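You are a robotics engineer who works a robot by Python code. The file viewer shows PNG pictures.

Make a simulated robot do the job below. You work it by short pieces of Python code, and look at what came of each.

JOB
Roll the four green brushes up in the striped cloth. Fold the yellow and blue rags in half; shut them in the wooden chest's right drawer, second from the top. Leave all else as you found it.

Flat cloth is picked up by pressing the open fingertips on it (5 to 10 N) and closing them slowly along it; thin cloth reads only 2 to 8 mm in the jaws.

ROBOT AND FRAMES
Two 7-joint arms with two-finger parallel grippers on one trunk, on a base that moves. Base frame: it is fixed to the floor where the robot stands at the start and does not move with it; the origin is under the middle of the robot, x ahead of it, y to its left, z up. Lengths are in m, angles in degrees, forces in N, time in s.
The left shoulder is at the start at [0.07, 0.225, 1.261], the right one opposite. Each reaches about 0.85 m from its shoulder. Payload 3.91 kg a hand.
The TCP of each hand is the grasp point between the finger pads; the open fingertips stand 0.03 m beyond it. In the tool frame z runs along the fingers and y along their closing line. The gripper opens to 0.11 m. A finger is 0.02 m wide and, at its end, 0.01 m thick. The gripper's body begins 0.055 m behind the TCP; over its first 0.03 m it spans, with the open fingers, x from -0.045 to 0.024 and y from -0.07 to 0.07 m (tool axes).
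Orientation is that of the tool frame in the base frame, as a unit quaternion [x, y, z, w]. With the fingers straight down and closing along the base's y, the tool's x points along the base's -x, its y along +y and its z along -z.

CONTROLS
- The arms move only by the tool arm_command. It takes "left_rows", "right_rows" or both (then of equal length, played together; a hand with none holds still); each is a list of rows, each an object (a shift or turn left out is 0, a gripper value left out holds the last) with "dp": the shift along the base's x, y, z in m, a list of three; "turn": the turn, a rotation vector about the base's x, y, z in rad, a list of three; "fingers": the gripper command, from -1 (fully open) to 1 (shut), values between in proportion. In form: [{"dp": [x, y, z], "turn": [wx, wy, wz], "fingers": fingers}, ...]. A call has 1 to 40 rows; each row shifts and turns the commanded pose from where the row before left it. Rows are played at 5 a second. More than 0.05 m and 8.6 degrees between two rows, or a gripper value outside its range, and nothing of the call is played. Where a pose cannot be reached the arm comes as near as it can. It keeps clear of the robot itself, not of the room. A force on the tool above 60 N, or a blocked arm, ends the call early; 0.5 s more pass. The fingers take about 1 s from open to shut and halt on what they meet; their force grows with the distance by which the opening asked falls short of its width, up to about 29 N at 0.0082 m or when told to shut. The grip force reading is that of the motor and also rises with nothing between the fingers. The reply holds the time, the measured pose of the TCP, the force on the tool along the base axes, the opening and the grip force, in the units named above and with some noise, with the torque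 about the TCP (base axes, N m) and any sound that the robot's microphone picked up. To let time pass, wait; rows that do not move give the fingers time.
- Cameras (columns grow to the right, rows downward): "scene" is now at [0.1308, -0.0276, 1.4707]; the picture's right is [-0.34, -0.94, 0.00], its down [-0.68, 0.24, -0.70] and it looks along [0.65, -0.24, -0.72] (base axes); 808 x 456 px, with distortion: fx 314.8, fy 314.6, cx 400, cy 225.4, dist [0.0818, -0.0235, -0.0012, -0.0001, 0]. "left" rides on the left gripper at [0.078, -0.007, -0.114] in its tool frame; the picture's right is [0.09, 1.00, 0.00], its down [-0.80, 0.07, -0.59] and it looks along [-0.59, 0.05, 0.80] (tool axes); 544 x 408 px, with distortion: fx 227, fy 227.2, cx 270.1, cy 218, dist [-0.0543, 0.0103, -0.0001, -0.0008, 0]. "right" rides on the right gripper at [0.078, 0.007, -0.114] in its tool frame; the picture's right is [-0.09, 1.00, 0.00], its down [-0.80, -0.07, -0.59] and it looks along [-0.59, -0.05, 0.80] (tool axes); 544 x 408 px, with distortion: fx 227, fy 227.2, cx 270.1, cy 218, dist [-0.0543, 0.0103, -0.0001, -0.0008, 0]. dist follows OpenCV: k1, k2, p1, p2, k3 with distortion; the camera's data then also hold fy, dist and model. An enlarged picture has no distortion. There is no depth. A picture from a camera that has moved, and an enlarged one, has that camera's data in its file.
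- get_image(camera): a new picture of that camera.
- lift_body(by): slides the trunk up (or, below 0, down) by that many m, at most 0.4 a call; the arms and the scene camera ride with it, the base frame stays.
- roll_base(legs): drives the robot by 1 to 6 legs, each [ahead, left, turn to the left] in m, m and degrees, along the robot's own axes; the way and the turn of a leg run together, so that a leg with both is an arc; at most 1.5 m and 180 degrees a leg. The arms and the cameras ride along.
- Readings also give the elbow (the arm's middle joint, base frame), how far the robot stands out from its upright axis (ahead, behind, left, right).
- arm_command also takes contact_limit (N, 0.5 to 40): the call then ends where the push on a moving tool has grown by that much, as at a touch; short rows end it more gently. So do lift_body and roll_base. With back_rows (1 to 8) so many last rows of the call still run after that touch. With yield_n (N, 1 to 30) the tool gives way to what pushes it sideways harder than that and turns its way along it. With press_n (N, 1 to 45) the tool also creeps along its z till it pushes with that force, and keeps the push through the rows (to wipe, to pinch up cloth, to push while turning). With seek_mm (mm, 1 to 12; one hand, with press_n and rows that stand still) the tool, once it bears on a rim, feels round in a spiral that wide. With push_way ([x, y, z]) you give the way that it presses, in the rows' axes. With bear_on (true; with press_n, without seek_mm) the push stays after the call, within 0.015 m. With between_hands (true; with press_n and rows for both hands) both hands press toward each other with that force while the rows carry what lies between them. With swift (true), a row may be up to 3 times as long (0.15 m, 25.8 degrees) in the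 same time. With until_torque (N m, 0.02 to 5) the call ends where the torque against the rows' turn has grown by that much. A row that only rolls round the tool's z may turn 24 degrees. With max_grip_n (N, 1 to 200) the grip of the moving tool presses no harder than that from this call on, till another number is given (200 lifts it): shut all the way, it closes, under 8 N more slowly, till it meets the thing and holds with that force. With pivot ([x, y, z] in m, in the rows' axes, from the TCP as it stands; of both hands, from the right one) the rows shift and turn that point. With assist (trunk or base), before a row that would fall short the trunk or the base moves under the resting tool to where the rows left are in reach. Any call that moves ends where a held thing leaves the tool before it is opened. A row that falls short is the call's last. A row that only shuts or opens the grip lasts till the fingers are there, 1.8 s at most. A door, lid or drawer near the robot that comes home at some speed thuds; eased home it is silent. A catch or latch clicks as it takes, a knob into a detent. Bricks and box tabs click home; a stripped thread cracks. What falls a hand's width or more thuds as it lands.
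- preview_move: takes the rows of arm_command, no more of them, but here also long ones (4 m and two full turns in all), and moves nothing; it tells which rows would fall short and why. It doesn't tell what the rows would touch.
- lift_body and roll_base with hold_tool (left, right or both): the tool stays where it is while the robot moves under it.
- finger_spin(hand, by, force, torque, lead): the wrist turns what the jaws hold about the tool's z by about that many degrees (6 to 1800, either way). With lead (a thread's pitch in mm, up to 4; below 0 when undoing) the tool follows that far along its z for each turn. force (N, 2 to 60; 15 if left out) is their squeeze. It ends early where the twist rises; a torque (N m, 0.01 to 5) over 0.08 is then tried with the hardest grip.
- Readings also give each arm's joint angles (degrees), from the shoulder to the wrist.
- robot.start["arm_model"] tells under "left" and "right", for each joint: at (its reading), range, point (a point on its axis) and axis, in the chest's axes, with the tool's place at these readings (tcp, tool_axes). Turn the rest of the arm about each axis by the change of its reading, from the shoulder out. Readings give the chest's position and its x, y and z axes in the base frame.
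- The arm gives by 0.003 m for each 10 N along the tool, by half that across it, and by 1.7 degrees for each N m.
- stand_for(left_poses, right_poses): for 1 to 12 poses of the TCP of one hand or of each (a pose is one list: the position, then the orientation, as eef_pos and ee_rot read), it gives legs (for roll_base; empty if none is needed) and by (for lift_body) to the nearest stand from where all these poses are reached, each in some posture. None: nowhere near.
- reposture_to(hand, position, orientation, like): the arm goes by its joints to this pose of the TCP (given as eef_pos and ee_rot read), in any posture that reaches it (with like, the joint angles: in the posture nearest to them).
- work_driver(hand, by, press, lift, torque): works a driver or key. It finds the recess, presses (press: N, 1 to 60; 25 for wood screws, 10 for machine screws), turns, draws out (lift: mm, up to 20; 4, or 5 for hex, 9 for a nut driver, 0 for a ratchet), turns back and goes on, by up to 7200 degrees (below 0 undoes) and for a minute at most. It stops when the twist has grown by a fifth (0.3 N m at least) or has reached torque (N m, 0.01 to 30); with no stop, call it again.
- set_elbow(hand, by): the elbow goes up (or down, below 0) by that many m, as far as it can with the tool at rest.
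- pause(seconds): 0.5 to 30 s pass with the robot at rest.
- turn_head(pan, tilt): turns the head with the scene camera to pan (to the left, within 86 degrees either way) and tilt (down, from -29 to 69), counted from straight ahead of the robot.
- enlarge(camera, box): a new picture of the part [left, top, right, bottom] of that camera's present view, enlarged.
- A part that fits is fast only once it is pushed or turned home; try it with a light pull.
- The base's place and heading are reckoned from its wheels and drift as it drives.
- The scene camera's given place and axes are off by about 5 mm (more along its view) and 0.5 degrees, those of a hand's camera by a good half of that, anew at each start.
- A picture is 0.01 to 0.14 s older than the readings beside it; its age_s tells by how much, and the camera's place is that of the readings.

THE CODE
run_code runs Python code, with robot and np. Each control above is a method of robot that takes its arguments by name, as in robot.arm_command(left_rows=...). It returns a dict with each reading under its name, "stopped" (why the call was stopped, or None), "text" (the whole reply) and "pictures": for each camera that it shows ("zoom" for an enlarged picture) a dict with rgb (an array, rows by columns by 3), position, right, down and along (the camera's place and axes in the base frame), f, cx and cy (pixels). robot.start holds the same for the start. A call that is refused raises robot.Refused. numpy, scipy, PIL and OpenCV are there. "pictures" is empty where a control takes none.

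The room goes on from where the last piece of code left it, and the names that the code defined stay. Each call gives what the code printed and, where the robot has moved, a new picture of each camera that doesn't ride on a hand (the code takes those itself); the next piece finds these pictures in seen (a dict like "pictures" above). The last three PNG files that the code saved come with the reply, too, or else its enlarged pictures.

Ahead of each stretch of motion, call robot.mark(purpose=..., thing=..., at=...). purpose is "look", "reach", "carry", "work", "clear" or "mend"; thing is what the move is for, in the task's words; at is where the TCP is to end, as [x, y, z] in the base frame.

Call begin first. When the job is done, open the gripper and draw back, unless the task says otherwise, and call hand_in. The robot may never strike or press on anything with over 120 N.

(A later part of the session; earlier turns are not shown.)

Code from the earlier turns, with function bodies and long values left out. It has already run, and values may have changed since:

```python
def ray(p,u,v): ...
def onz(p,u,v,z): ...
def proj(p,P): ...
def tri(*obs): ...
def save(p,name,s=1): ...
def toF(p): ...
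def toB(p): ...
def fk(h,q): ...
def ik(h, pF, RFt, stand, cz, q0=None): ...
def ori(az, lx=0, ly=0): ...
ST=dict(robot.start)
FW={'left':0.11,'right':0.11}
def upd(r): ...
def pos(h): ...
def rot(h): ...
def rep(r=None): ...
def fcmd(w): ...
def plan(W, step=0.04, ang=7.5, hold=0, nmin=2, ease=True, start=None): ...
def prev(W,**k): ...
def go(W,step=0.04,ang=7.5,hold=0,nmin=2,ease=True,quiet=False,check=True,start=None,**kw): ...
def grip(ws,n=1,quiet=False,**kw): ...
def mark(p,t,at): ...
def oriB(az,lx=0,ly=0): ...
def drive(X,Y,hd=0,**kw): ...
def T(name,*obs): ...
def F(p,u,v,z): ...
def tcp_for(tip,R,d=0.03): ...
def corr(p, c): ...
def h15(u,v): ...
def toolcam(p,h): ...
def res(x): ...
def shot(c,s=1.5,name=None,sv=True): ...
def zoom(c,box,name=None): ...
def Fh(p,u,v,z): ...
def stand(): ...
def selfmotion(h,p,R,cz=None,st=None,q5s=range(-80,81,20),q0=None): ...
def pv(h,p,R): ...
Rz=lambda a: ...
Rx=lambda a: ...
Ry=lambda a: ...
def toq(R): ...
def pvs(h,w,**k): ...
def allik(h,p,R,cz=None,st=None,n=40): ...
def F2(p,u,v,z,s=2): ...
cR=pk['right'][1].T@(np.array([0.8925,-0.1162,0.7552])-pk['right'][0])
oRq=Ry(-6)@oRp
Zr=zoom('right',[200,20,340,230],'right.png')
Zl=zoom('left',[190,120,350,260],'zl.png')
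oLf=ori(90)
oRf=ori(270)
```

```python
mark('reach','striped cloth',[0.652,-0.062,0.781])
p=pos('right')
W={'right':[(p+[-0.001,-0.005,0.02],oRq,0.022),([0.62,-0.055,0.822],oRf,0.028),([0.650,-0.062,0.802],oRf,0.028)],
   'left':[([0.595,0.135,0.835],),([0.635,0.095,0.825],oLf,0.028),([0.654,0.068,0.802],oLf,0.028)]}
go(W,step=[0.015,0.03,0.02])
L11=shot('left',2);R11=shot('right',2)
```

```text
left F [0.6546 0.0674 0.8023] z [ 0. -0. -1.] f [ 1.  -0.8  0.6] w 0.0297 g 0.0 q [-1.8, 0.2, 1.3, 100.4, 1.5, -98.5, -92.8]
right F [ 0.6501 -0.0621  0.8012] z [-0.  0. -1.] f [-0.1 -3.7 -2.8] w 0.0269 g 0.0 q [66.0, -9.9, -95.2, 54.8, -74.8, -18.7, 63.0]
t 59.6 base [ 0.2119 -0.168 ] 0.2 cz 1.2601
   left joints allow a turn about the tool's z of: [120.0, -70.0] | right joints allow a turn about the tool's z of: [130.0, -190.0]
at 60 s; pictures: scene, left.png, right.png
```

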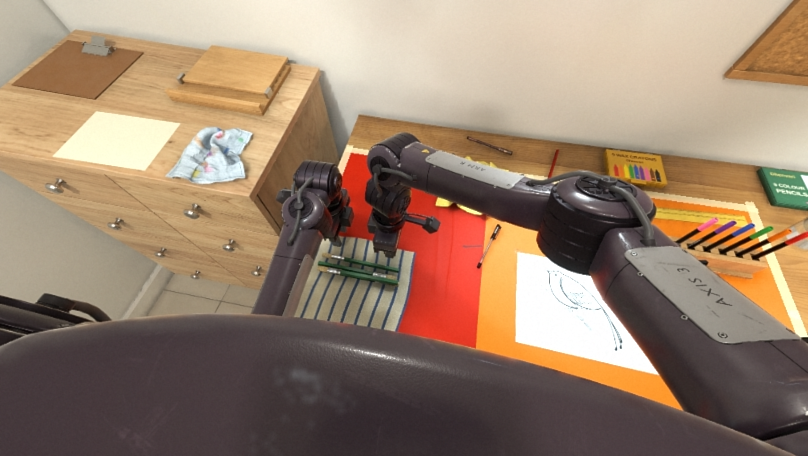

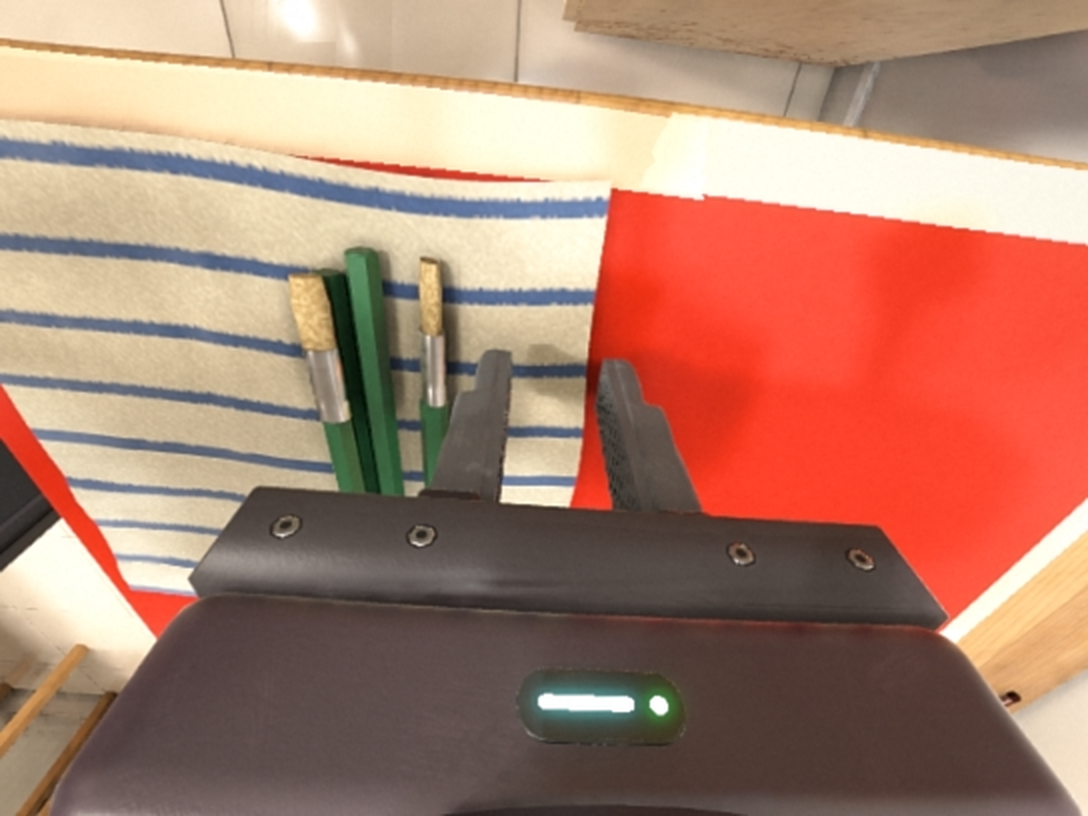

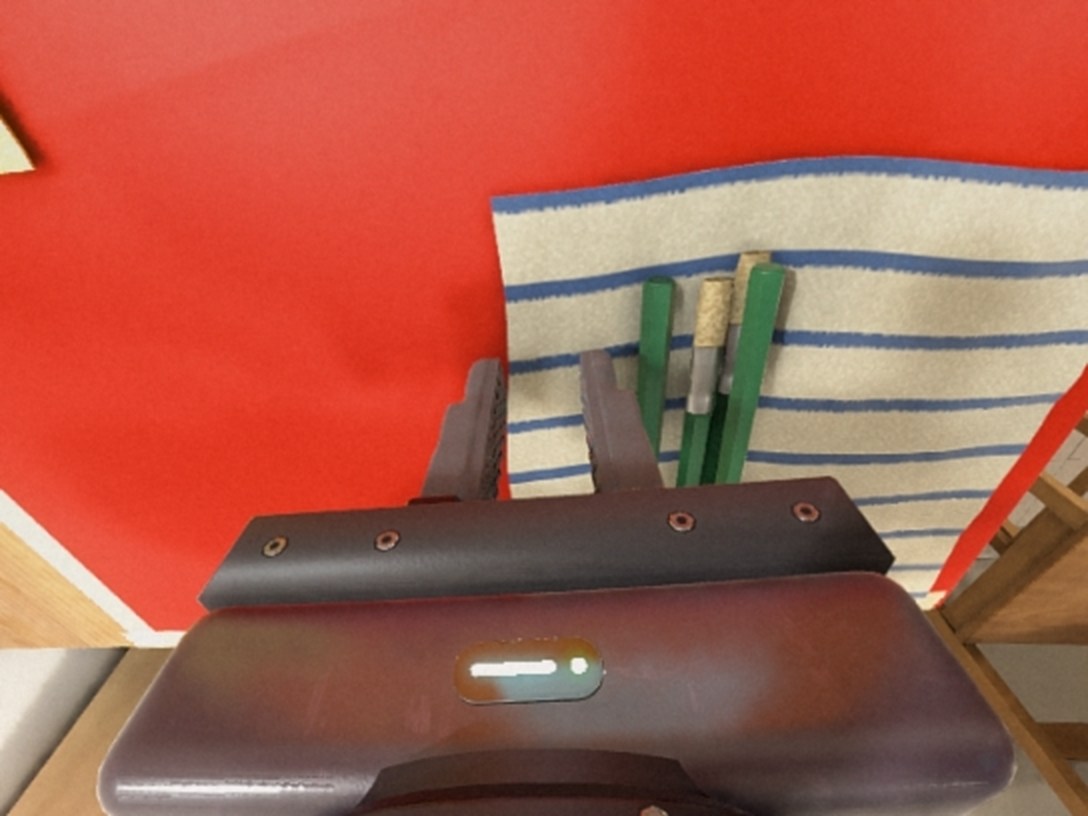

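```python
eL=F2(L11,589,345,0.752);eR=F2(R11,508,352,0.752);print(eL,eR)
xL=eL[0]-0.004-ST['left_width']/2;xR=eR[0]-0.004-ST['right_width']/2
go({'left':[([xL,0.068,0.790],oLf),([xL,0.068,0.7825],oLf)],'right':[([xR,-0.062,0.790],oRf),([xR,-0.062,0.7825],oRf)]},step=[0.012,0.005])
def pinch(hs,n=7,N=7,wait=5,**kw):
    rows={}
    for h in hs:
        w0=ST[h+'_width']
        rows[h+'_rows']=[{'dp':[0,0,0]}]*wait+[{'fingers':fcmd(w0*(1-(i+1)/n))} for i in range(n)]+[{'fingers':1}]*3
        FW[h]=0
    r=upd(robot.arm_command(**rows,press_n=N,max_grip_n=200,**kw));rep(r);return r
r=pinch(['left','right'])
Zl=zoom('left',[180,70,380,260],'left.png');Zr=zoom('right',[200,70,400,260],'right.png')
```

```text
[0.6675 0.0716 0.752 ] [ 0.663 -0.064  0.752]
left F [0.6484 0.0677 0.7824] z [-0. -0. -1.] f [0.7 1.2 0.1] w 0.0297 g 0.0 q [-3.2, 0.0, 1.4, 98.7, 1.2, -95.4, -92.7]
right F [ 0.645  -0.0619  0.7828] z [-0.  0. -1.] f [ 0.3 -0.4 -2.5] w 0.0269 g 0.1 q [64.1, -10.5, -96.5, 53.0, -72.6, -19.2, 61.7]
t 60.7 base [ 0.2119 -0.168 ] 0.2 cz 1.2601
   left joints allow a turn about the tool's z of: [140.0, -90.0] | right joints allow a turn about the tool's z of: [130.0, -170.0]
left F [0.6487 0.0679 0.7814] z [ 0.01 -0.   -1.  ] f [-0.7  0.4  8.1] w 0.0059 g 17.2 q [-3.1, 0.0, 1.6, 98.3, 0.9, -94.7, -92.6]
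right F [ 0.6452 -0.0612  0.7814] z [ 0.  0. -1.] f [-1.3 -2.   7. ] w 0.0018 g 29.1 q [63.9, -11.3, -96.6, 51.4, -72.4, -19.1, 61.3]
t 65.7 base [ 0.2118 -0.168 ] 0.2 cz 1.2603
   left joints allow a turn about the tool's z of: [140.0, -90.0] | right joints allow a turn about the tool's z of: [140.0, -170.0]
at 66 s; pictures: scene, left.png, right.png
```

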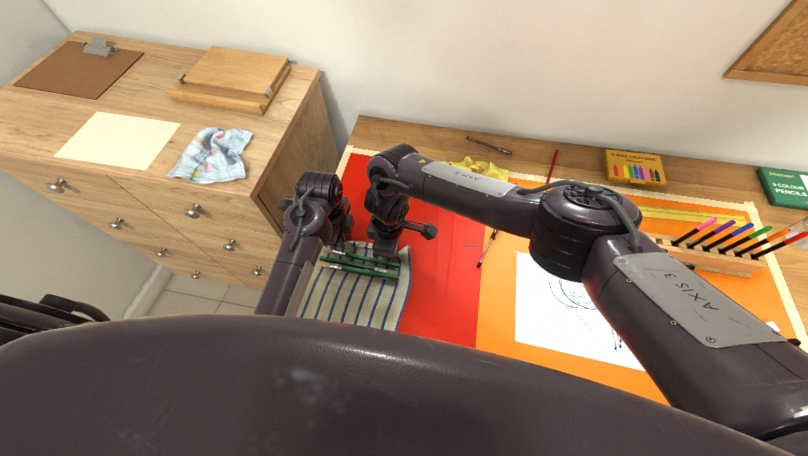

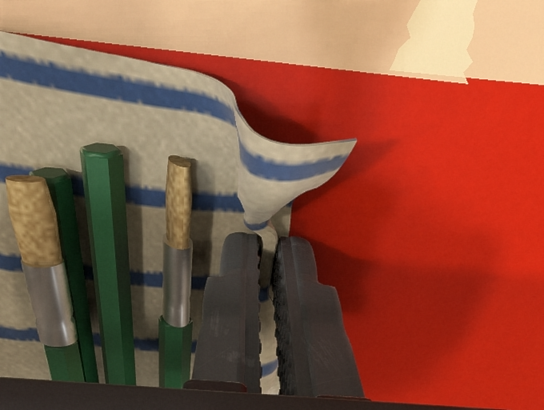

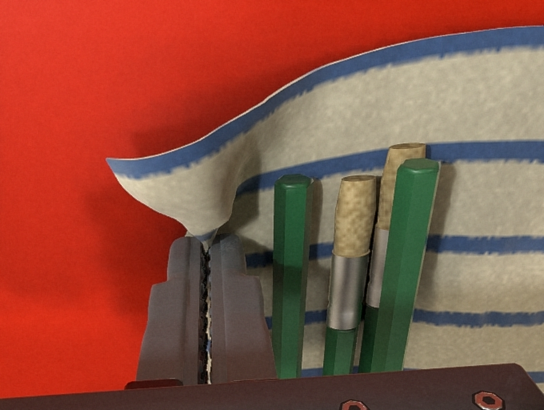

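```python
print('L',F(Zl,180,160,0.7572),F(Zl,102,152,0.7572),F(Zl,50,175,0.7572),F(Zl,28,181,0.7676))
print('R',F(Zr,293,181,0.7572),F(Zr,358,180,0.7572),F(Zr,406,147,0.7572),F(Zr,418,166,0.7676))
YL,YR=0.068,-0.062
def both(path,dx=(0.0017,-0.0017),w=None):
    W={'left':[],'right':[]}
    for e in path:
        X,z,t=e[:3];ww=e[3] if len(e)>3 else None
        for h,o,y,d in (('left',oLf,YL,dx[0]),('right',oRf,YR,dx[1])):
            R=Ry(-t)@o;W[h].append((tcp_for([X+d,y,z],R),R,ww))
    return W
mark('work','striped cloth',[0.56,YR,0.80])
go(both([(0.644,0.764,5),(0.633,0.779,17),(0.616,0.789,30)]),step=0.008,ang=5)
Zl=zoom('left',[150,50,390,270],'left.png');Zr=zoom('right',[180,50,420,270],'right.png');Zs=zoom('scene',[290,210,450,330],'z.png')
```

```text
L [0.6213 0.1002 0.7572] [0.5998 0.1005 0.7572] [0.5845 0.0926 0.7572] [0.5825 0.0945 0.7676]
R [ 0.6167 -0.0883  0.7572] [ 0.5972 -0.0867  0.7572] [ 0.5844 -0.0952  0.7572] [ 0.5843 -0.0932  0.7676]
left F [0.603  0.0679 0.8121] z [ 0.49 -0.   -0.87] f [-0.4  0.2  0.6] w 0.0059 g 17.0 q [-30.2, -5.7, 5.0, 121.5, -3.2, -61.5, -94.4]
right F [ 0.5999 -0.0625  0.8117] z [ 0.5   0.   -0.87] f [ 0.1 -0.4 -2. ] w 0.0018 g 29.0 q [63.7, -6.9, -105.6, 82.3, -73.5, -54.1, 89.0]
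t 68.0 base [ 0.2118 -0.168 ] 0.2 cz 1.2603
   left joints allow a turn about the tool's z of: [170.0, 0.0] | right joints allow a turn about the tool's z of: [250.0, -100.0]
at 68 s; pictures: scene, left.png, right.png, z.png
```

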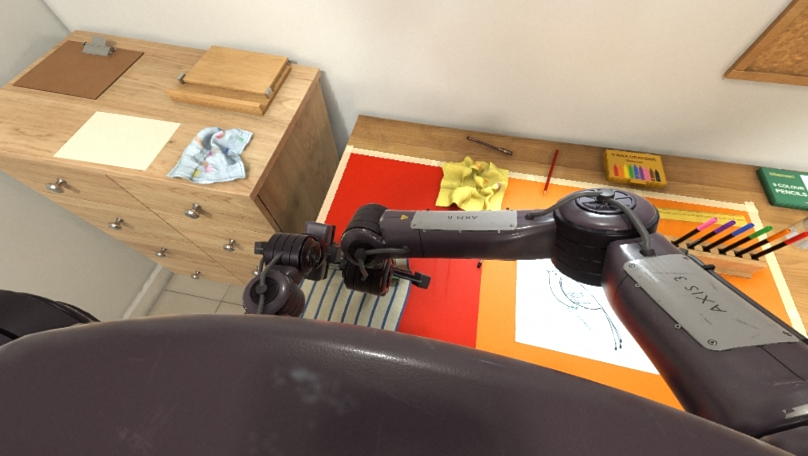

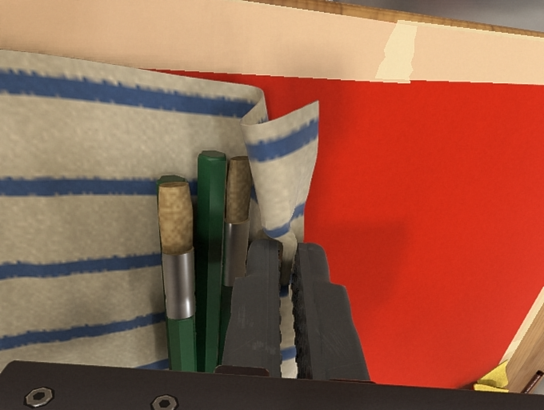

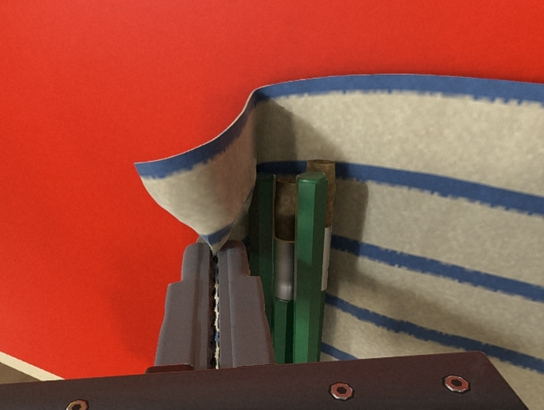

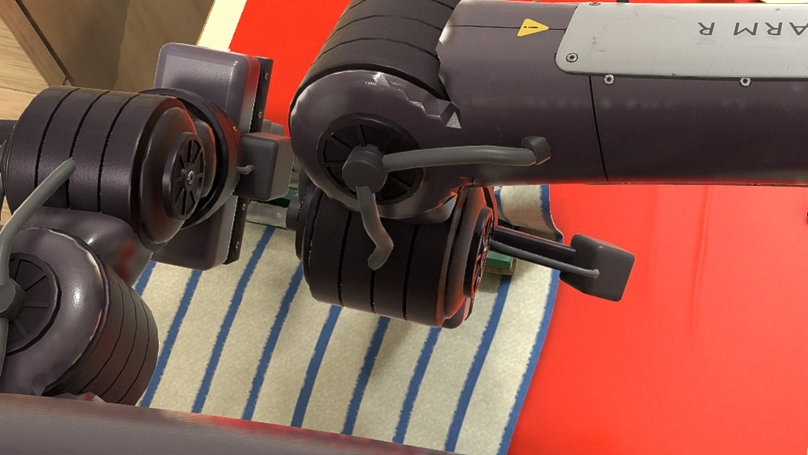

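```python
W=both([(0.598,0.790,43),(0.578,0.785,55)])
go(W,step=0.008,ang=5)
Zl=zoom('left',[150,50,390,270],'left.png');Zr=zoom('right',[180,50,420,270],'right.png');Zs=zoom('scene',[290,210,450,330],'z.png')
```

```text
left F [0.5544 0.0682 0.8018] z [ 0.82  0.   -0.57] f [ 1.7 -1.7  1.2] w 0.0059 g 16.8 q [-49.2, -8.2, 7.4, 119.9, -9.4, -15.1, -93.7]
right F [ 0.5511 -0.0619  0.8021] z [ 0.82 -0.01 -0.57] f [ 1.3  2.1 -2.6] w 0.0018 g 28.9 q [45.8, -8.4, -109.0, 80.8, -70.8, -96.5, 89.9]
t 70.0 base [ 0.2119 -0.168 ] 0.2 cz 1.2604
   left joints allow a turn about the tool's z of: [110.0, 0.0] | right joints allow a turn about the tool's z of: [160.0, -60.0]
at 71 s; pictures: scene, left.png, right.png, z.png
```

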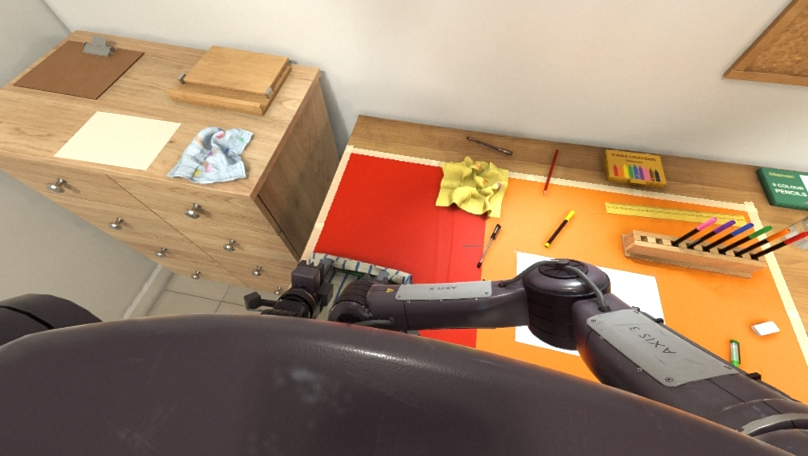

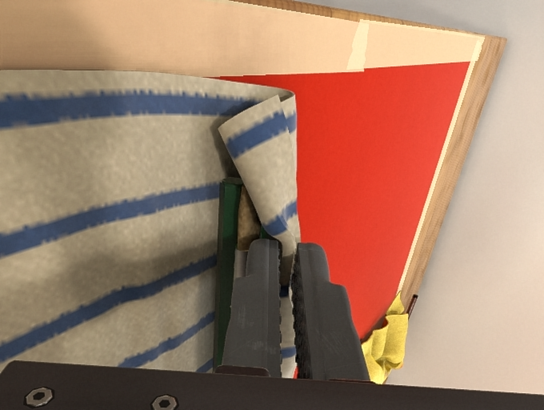

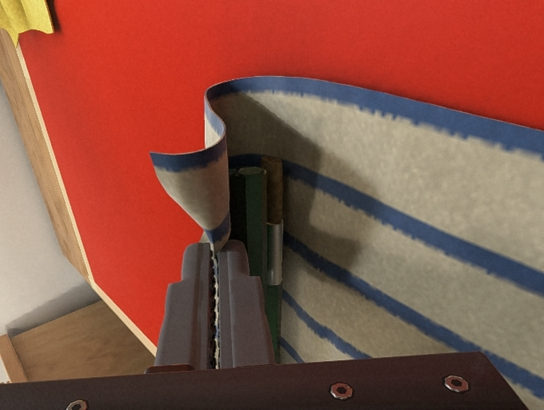

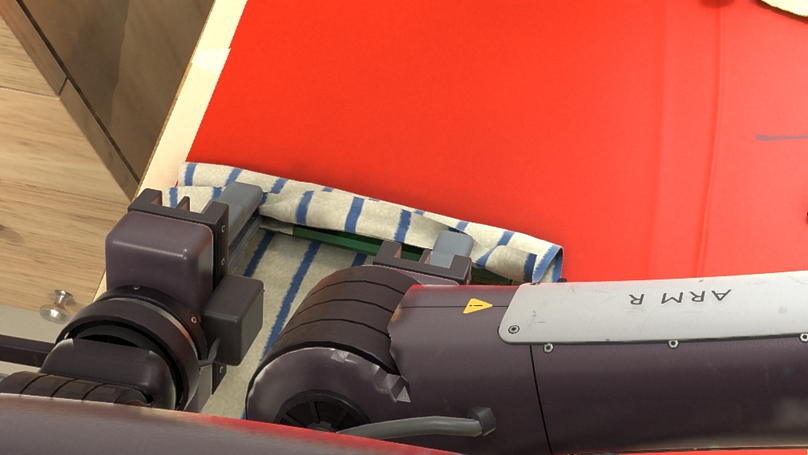

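```python
print('L',F(Zl,230,181,0.7572),'R',F(Zr,251,172,0.7676),F(Zr,272,158,0.7572))
go(both([(0.568,0.782,55)]),step=0.005,quiet=True)
R=rot('right');p=pos('right');up=np.array([np.cos(np.radians(55)),0,np.sin(np.radians(55))])
go({'right':[(p+up*0.013,R,0.03),(p+up*0.016+[-0.028,0,0.006],R,0.035)]},step=[0.004,0.01])
Zl=zoom('left',[150,50,390,270],'left.png');Zr=zoom('right',[180,50,420,270],'right.png');Zs=zoom('scene',[290,210,450,330],'z.png')
```

```text
L [0.5784 0.0925 0.7572] R [ 0.5708 -0.0946  0.7676] [ 0.5709 -0.0972  0.7572]
left F [0.5451 0.0679 0.7995] z [ 0.82  0.   -0.58] f [ 0.1 -0.6  0.7] w 0.0059 g 17.3 q [-50.6, -8.2, 7.3, 120.3, -9.5, -14.7, -93.5]
right F [ 0.5232 -0.0622  0.8187] z [ 0.82  0.01 -0.58] f [ 1.5 -3.  -4.4] w 0.0339 g 0.1 q [40.4, -4.7, -104.5, 87.4, -67.9, -104.0, 81.9]
t 74.9 base [ 0.2118 -0.168 ] 0.2 cz 1.2603
   right joints allow a turn about the tool's z of: [150.0, -30.0]
at 75 s; pictures: scene, left.png, right.png, z.png
```

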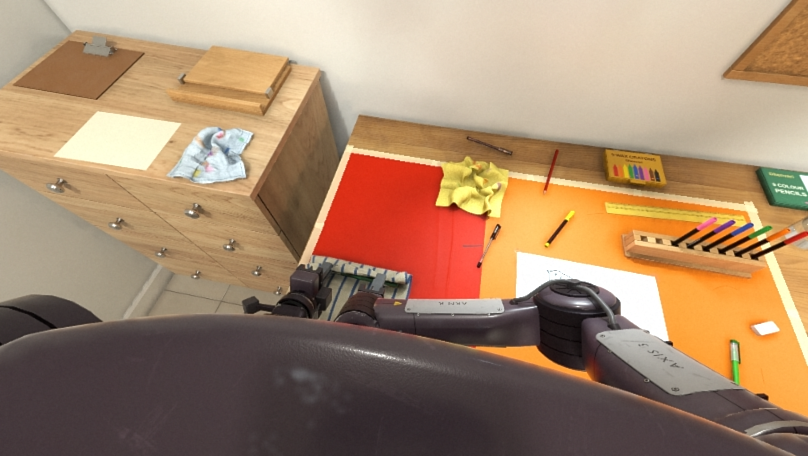

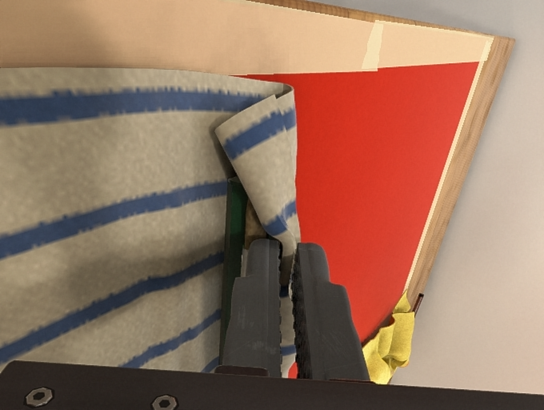

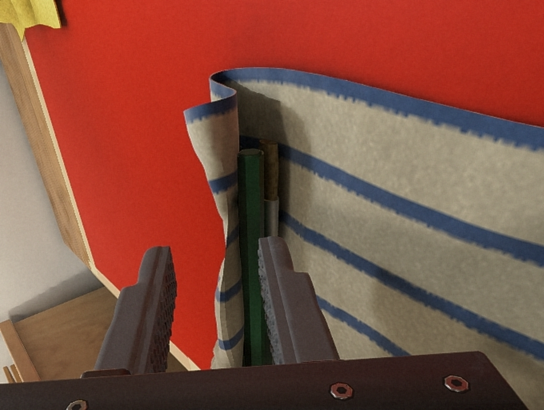

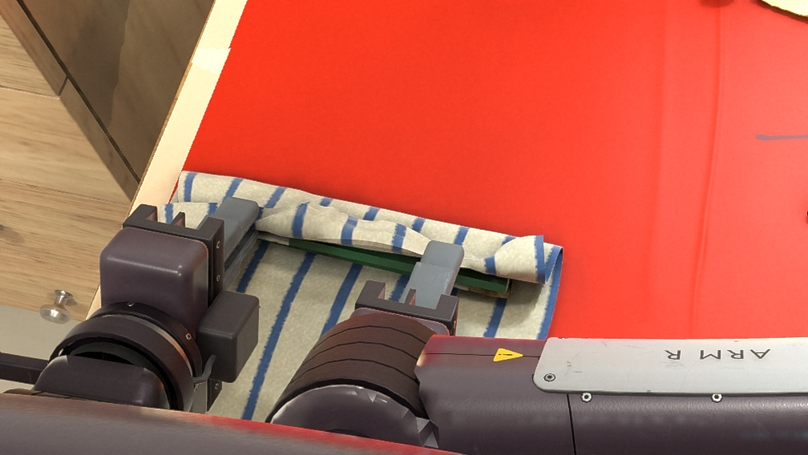

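```python
T('corner',(Zs,541,236),(Zr,187,110));T('hem fold',(Zs,541,283),(Zr,235,90));T('main fold',(Zs,560,247),(Zr,214,74));T('4th butt',(Zs,510,287),(Zr,251,152))
T('L corner',(Zs,168,206),(Zl,215,128))
Za=zoom('scene',[315,245,425,305],'z.png');Zb=zoom('right',[240,60,340,200],'right.png');Zc=zoom('left',[220,70,320,210],'left.png')
```

```text
corner [ 0.5997 -0.1094  0.774 ] [0.0007, 0.0007]
hem fold [ 0.5744 -0.1162  0.7651] [0.0007, 0.0007]
main fold [ 0.6025 -0.121   0.7555] [0.0007, 0.0007]
4th butt [ 0.5671 -0.0958  0.7648] [0.0024, 0.0024]
L corner [0.5709 0.1159 0.754 ] [0.009, 0.009]
at 75 s; pictures: z.png, right.png, left.png
```

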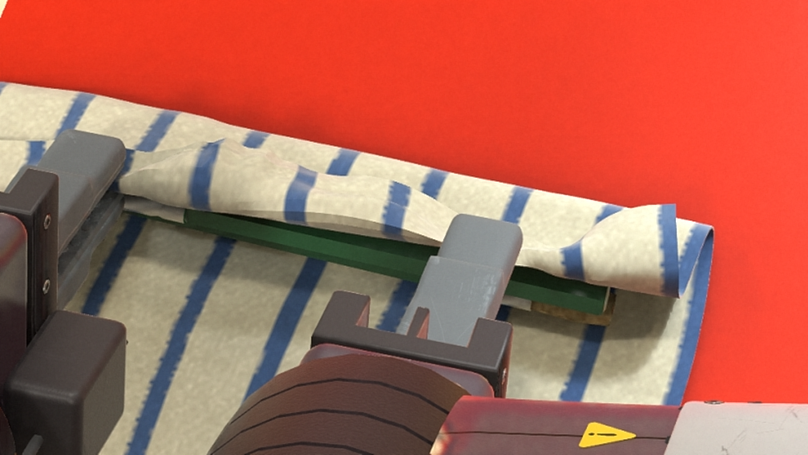

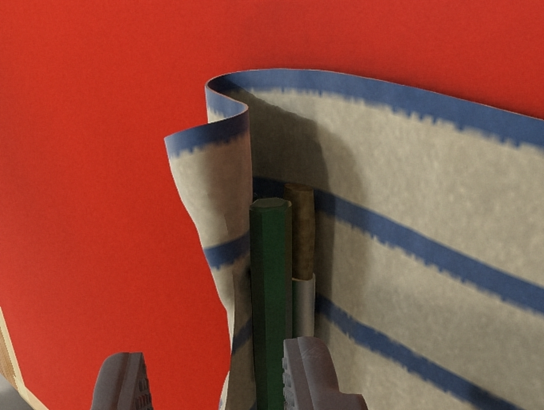

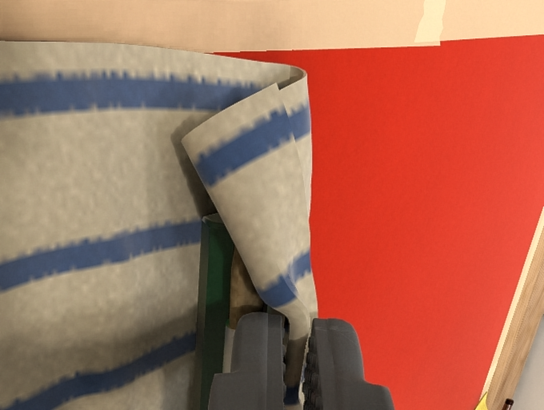

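```python
for n,(u,v) in {'edge a':(215,140),'edge b':(310,172),'edge c':(400,180),'edge d':(575,246),'fold a':(198,210),'fold b':(293,222),'fold c':(392,232),'4th top':(330,240),'4th near':(330,256),'far sil':(345,149)}.items():
    print(n,[F(Za,u,v,z)[:2].round(4).tolist() for z in (0.762,0.77,0.778,0.786,0.794)])
```

```text
edge a [[0.5955, 0.038], [0.5924, 0.0357], [0.5894, 0.0335], [0.5863, 0.0313], [0.5833, 0.029]]
edge b [[0.5913, 0.0052], [0.5883, 0.0033], [0.5853, 0.0015], [0.5823, -0.0004], [0.5793, -0.0023]]
edge c [[0.5948, -0.0235], [0.5917, -0.025], [0.5887, -0.0266], [0.5856, -0.0281], [0.5826, -0.0296]]
edge d [[0.585, -0.0827], [0.5821, -0.0836], [0.5791, -0.0844], [0.5762, -0.0852], [0.5733, -0.0861]]
fold a [[0.5715, 0.0361], [0.5687, 0.0339], [0.5659, 0.0317], [0.5632, 0.0294], [0.5604, 0.0272]]
fold b [[0.574, 0.0057], [0.5712, 0.0038], [0.5684, 0.002], [0.5656, 0.0001], [0.5628, -0.0018]]
fold c [[0.5774, -0.0256], [0.5745, -0.0271], [0.5717, -0.0286], [0.5688, -0.0301], [0.566, -0.0316]]
4th top [[0.5707, -0.0073], [0.5679, -0.009], [0.5651, -0.0108], [0.5624, -0.0125], [0.5596, -0.0142]]
4th near [[0.5656, -0.0088], [0.5629, -0.0105], [0.5602, -0.0122], [0.5575, -0.0139], [0.5548, -0.0155]]
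far sil [[0.6013, -0.0036], [0.5982, -0.0053], [0.5951, -0.0071], [0.592, -0.0088], [0.5888, -0.0106]]
at 75 s; pictures: none, as the robot has not moved
```

```python
def far(h,Xf,y,zf,t,w):
    R=Ry(-t)@(oLf if h=='left' else oRf);a=np.radians(t)
    return (tcp_for([Xf-w/2*np.cos(a),y,zf-w/2*np.sin(a)],R),R,w)
W={'left':[far('left',0.574,0.068,0.785,38,0.008),far('left',0.584,0.069,0.795,25,0.03),far('left',0.606,0.088,0.802,10,0.055),far('left',0.612,0.092,0.785,3,0.07)],
   'right':[far('right',0.575,-0.062,0.812,40,0.04),far('right',0.595,-0.058,0.808,25,0.05),far('right',0.61,-0.04,0.802,10,0.06),far('right',0.61,-0.034,0.785,3,0.07)]}
go(W,step=0.012,ang=7)
Zl=zoom('left',[150,50,390,270],'left.png');Zr=zoom('right',[180,50,420,270],'right.png');Zs=zoom('scene',[290,210,450,330],'z.png')
```

```text
Traceback (most recent call last):
  File "code45", line 7, in <module>
    go(W,step=0.012,ang=7)
    ~~^^^^^^^^^^^^^^^^^^^^
  File "code8", line 58, in go
    if 'every row is in reach' not in t: raise RuntimeError('not moved: '+t)
                                         ^^^^^^^^^^^^^^^^^^^^^^^^^^^^^^^^^^^
RuntimeError: not moved: right hand would fall short: row 9, 10 (row 9: the arm would meet the robot's body; short by 0.008 m and 5.0 degrees; another posture of the arm reaches the last pose; with assist the robot looks for a place from which the rows are in reach)
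at 75 s; pictures: scene
```

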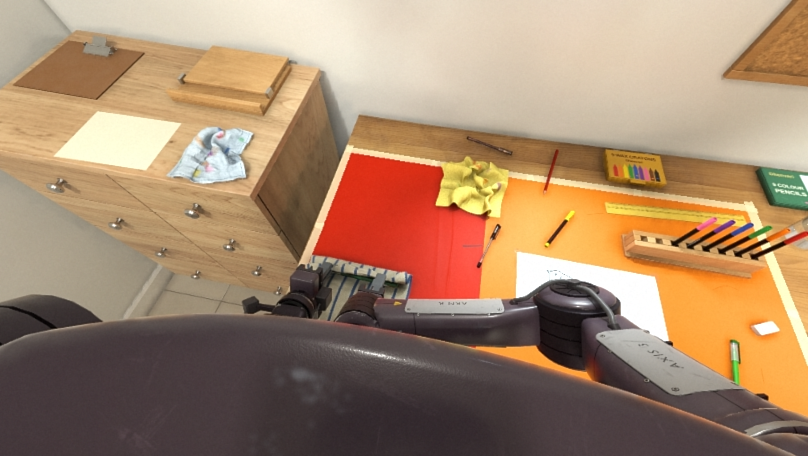

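```python
def far(h,Xf,y,zf,t,w,lean=0):
    R=Ry(-t)@(Rx(-lean)@oLf if h=='left' else Rx(lean)@oRf);a=np.radians(t)
    return (tcp_for([Xf-w/2*np.cos(a),y,zf-w/2*np.sin(a)],R),R,w)
W={'left':[far('left',0.574,0.068,0.785,38,0.008),far('left',0.584,0.069,0.795,25,0.03),far('left',0.606,0.088,0.802,10,0.055),far('left',0.612,0.092,0.787,3,0.07)],
   'right':[far('right',0.575,-0.058,0.812,40,0.04,4),far('right',0.595,-0.045,0.808,25,0.05,8),far('right',0.61,-0.02,0.802,10,0.06,15),far('right',0.61,-0.010,0.787,3,0.07,18)]}
go(W,step=0.012,ang=7)
Zl=zoom('left',[150,50,390,270],'left.png');Zr=zoom('right',[180,50,420,270],'right.png');Zs=zoom('scene',[290,210,450,330],'z.png')
```

```text
left F [0.575  0.0921 0.815 ] z [ 0.06 -0.   -1.  ] f [0.3 0.2 0.1] w 0.0703 g 0.1 q [-18.2, -4.1, 8.9, 117.5, -5.5, -95.5, -94.4]
right F [ 0.5729 -0.0188  0.8138] z [ 0.05  0.31 -0.95] f [-0.  -0.9 -4.1] w 0.0696 g 0.1 q [47.3, 2.8, -79.1, 81.1, -66.4, -39.0, 58.2]
t 77.4 base [ 0.2119 -0.168 ] 0.2 cz 1.2606
   left joints allow a turn about the tool's z of: [70.0, -80.0] | right joints allow a turn about the tool's z of: [140.0, -270.0]
at 77 s; pictures: scene, left.png, right.png, z.png
```

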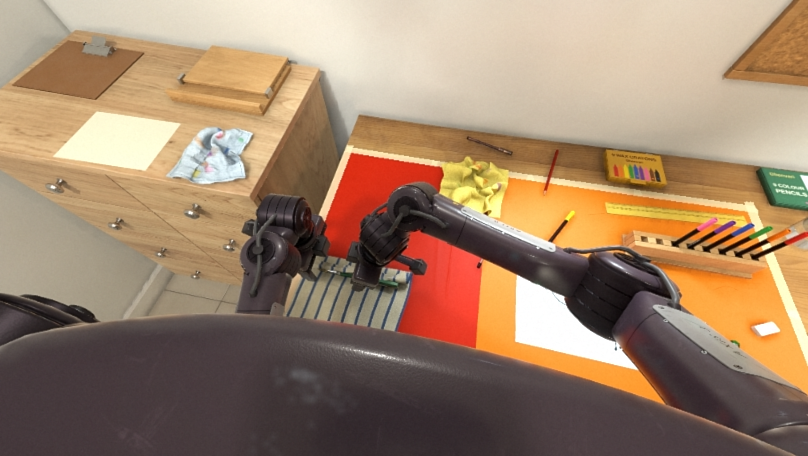

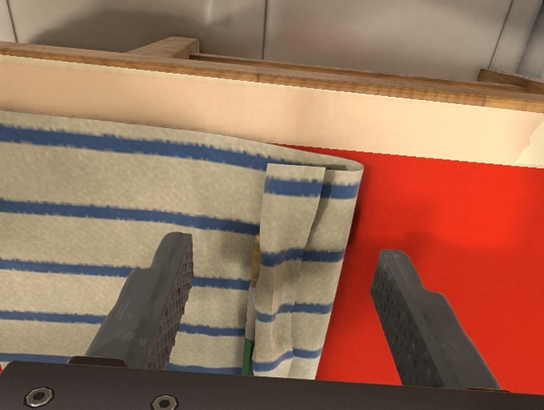

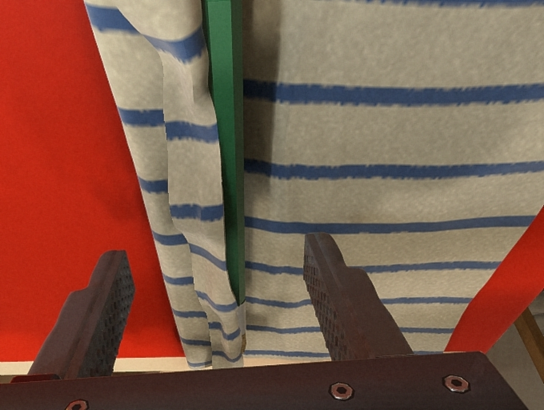

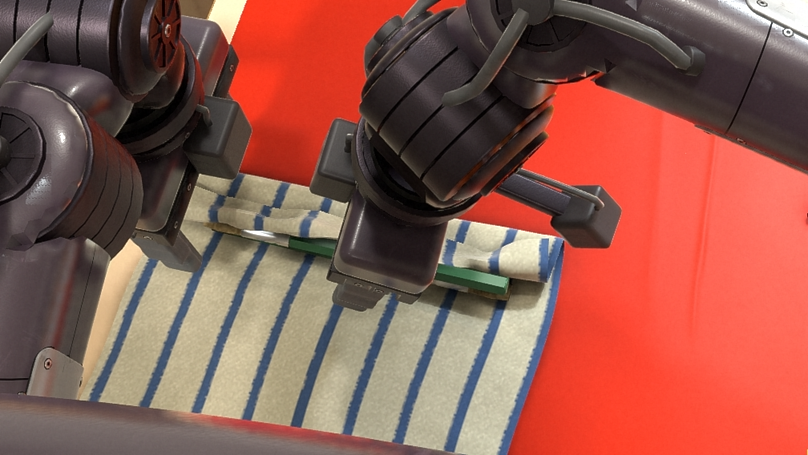

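```python
T('s2 edge',(Zl,305,257),(Zs,219,196));T('s2 fold',(Zl,260,260),(Zs,212,220));T('s3 edge',(Zl,297,308),(Zs,266,205));T('s3 fold',(Zl,256,316),(Zs,257,228))
T('s2 far',(Zl,341,256),(Zs,240,176));T('s3 far',(Zl,333,308),(Zs,286,184))
for z in (0.768,0.774,0.78): print(z,F(Zr,166,127,z),F(Zr,171,210,z),F(Zr,218,132,z),F(Zr,222,212,z))
Za=zoom('scene',[315,245,425,305],'z.png');Zb=shot('right',2);Zc=shot('left',2)
```

```text
s2 edge [0.5863 0.0878 0.772 ] [0.0007, 0.0007]
s2 fold [0.5684 0.086  0.7743] [0.0005, 0.0005]
s3 edge [0.5874 0.0588 0.7689] [0.0003, 0.0003]
s3 fold [0.5688 0.0576 0.7752] [0.0006, 0.0006]
s2 far [0.6054 0.0834 0.7613] [0.0001, 0.0001]
s3 far [0.607  0.0538 0.7604] [0.0004, 0.0004]
0.768 [ 0.587  -0.0585  0.768 ] [ 0.5917 -0.0233  0.768 ] [ 0.5696 -0.0552  0.768 ] [ 0.571  -0.0206  0.768 ]
0.774 [ 0.5858 -0.0618  0.774 ] [ 0.5903 -0.0283  0.774 ] [ 0.5692 -0.0587  0.774 ] [ 0.5706 -0.0257  0.774 ]
0.78 [ 0.5846 -0.0651  0.78  ] [ 0.5889 -0.0332  0.78  ] [ 0.5688 -0.0622  0.78  ] [ 0.5701 -0.0308  0.78  ]
at 77 s; pictures: z.png, right.png, left.png
```

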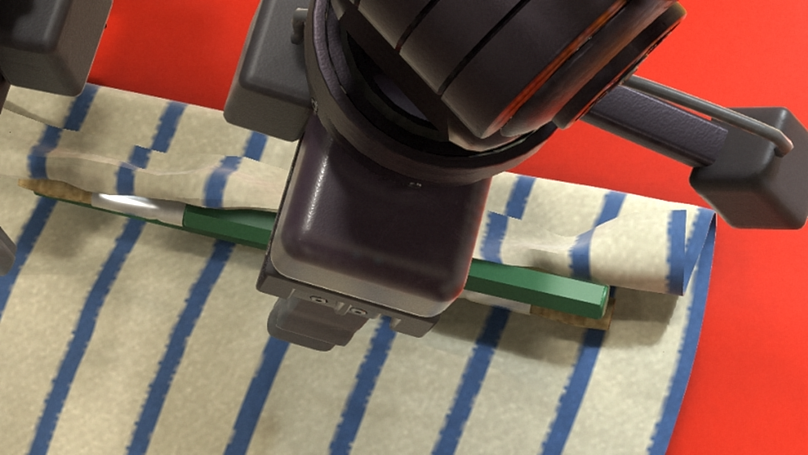

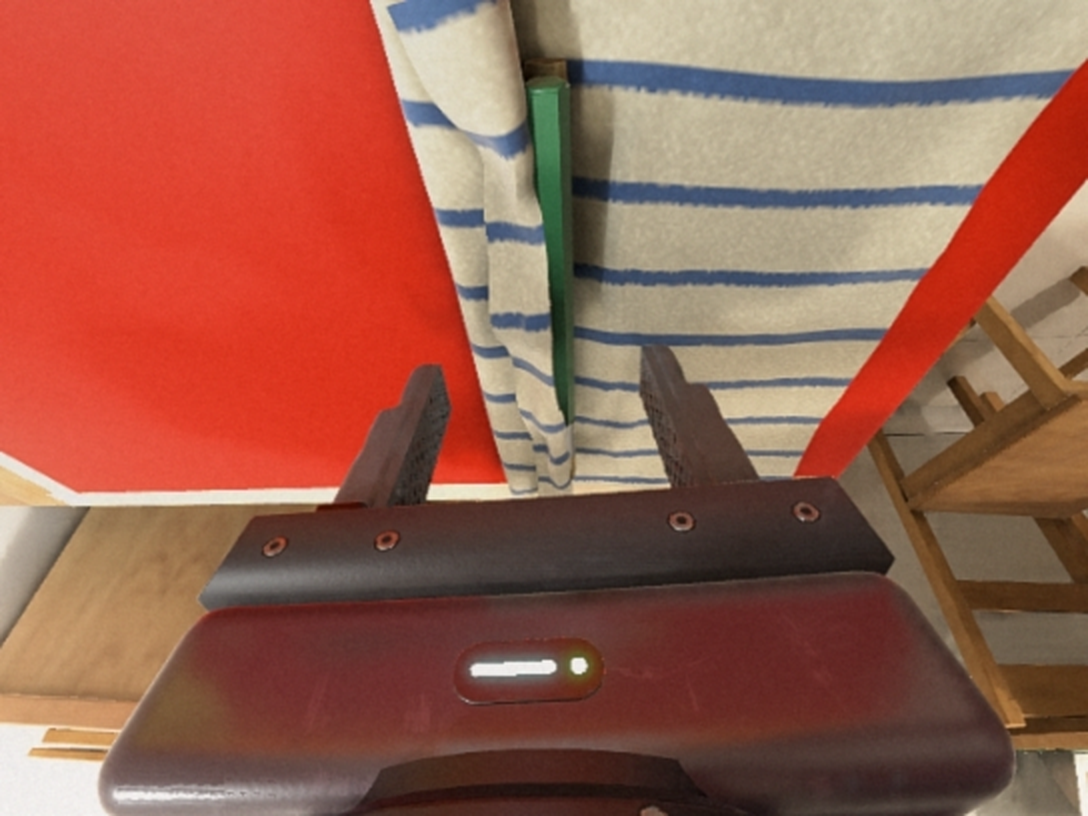

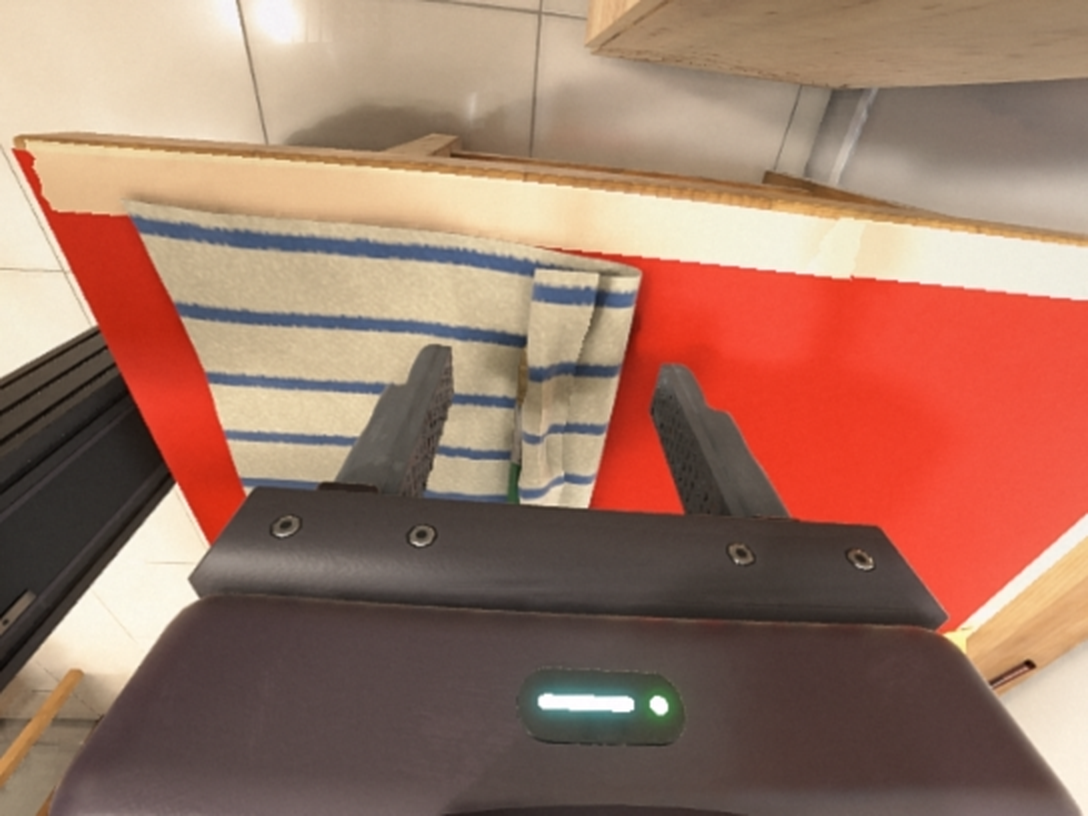

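```python
def sweep(path,yl=0.09,yr=-0.010):
    return {'left':[far('left',X,yl,z,3,0.07) for X,z in path],'right':[far('right',X,yr,z+0.002,3,0.07,18) for X,z in path]}
go(sweep([(0.606,0.772),(0.598,0.7665),(0.587,0.7675),(0.574,0.7755)]),step=[0.008,0.005,0.005,0.005])
Za=zoom('scene',[315,245,425,305],'z.png');Zb=shot('right',2);Zc=shot('left',2)
```

```text
left F [0.538  0.0897 0.8037] z [ 0.05  0.01 -1.  ] f [ 0.5 -0.3  1. ] w 0.0703 g 0.1 q [-25.7, -4.6, 8.7, 121.2, -6.2, -92.0, -93.8]
right F [ 0.5381 -0.0192  0.8042] z [ 0.05  0.31 -0.95] f [ 0.8  0.6 -0.5] w 0.0696 g 0.0 q [44.1, 3.9, -81.3, 85.5, -65.1, -42.5, 60.1]
t 79.9 base [ 0.2119 -0.168 ] 0.2 cz 1.2606
   left joints allow a turn about the tool's z of: [60.0, -320.0] | right joints allow a turn about the tool's z of: [180.0, -250.0]
at 80 s; pictures: scene, z.png, right.png, left.png
```

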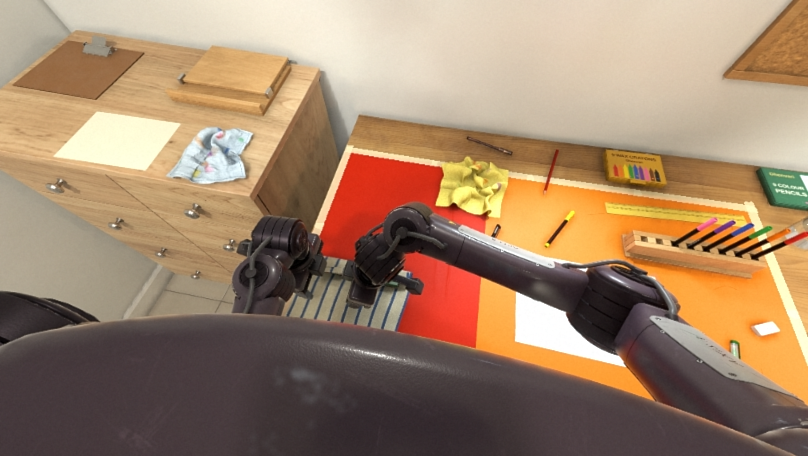

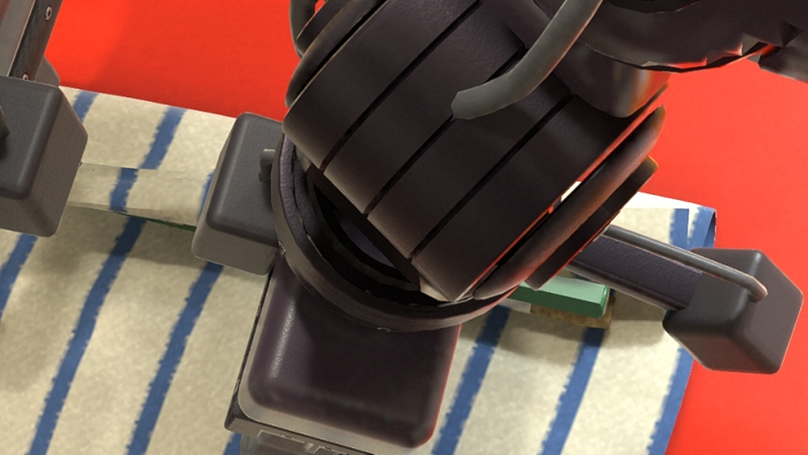

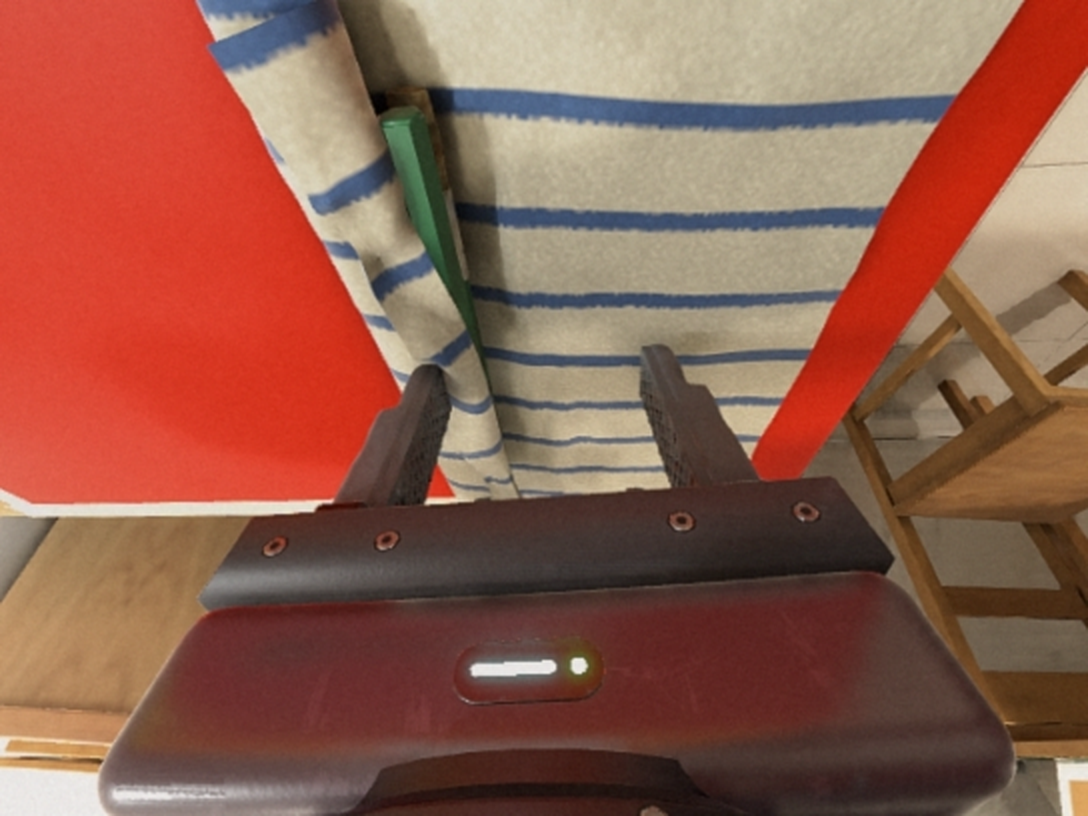

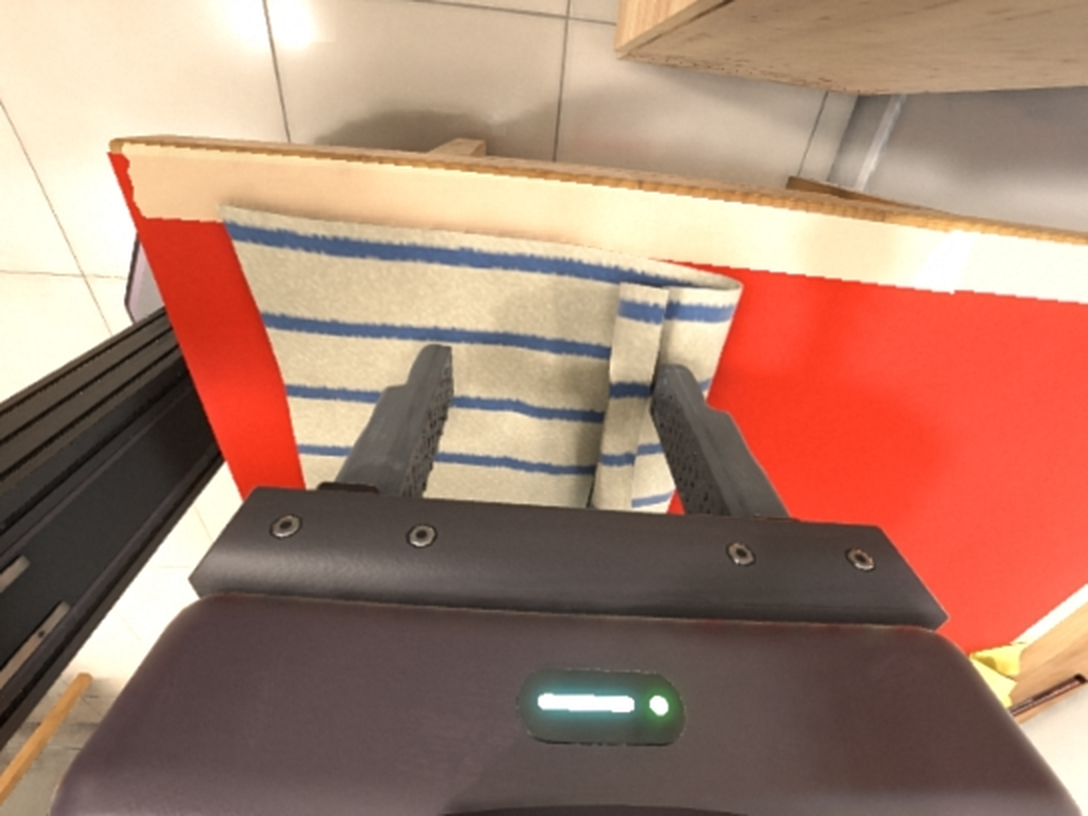

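```python
go(sweep([(0.552,0.7755),(0.544,0.769),(0.536,0.762),(0.526,0.762)]),step=0.006)
Za=zoom('scene',[315,245,425,305],'z.png');Zb=shot('right',2);Zc=shot('left',2)
```

```text
left F [0.4897 0.0899 0.7901] z [ 0.05 -0.   -1.  ] f [ 0.6 -0.5  0. ] w 0.0703 g 0.1 q [-35.3, -8.0, 10.6, 125.1, -7.6, -85.9, -95.8]
right F [ 0.4901 -0.0197  0.7902] z [ 0.05  0.31 -0.95] f [ 1.1  0.9 -3.3] w 0.0696 g 0.0 q [40.2, 5.1, -85.0, 90.2, -62.0, -46.8, 61.4]
t 82.4 base [ 0.2119 -0.168 ] 0.2 cz 1.2606
   left joints allow a turn about the tool's z of: [10.0, -330.0] | right joints allow a turn about the tool's z of: [230.0, -220.0]
at 82 s; pictures: scene, z.png, right.png, left.png
```

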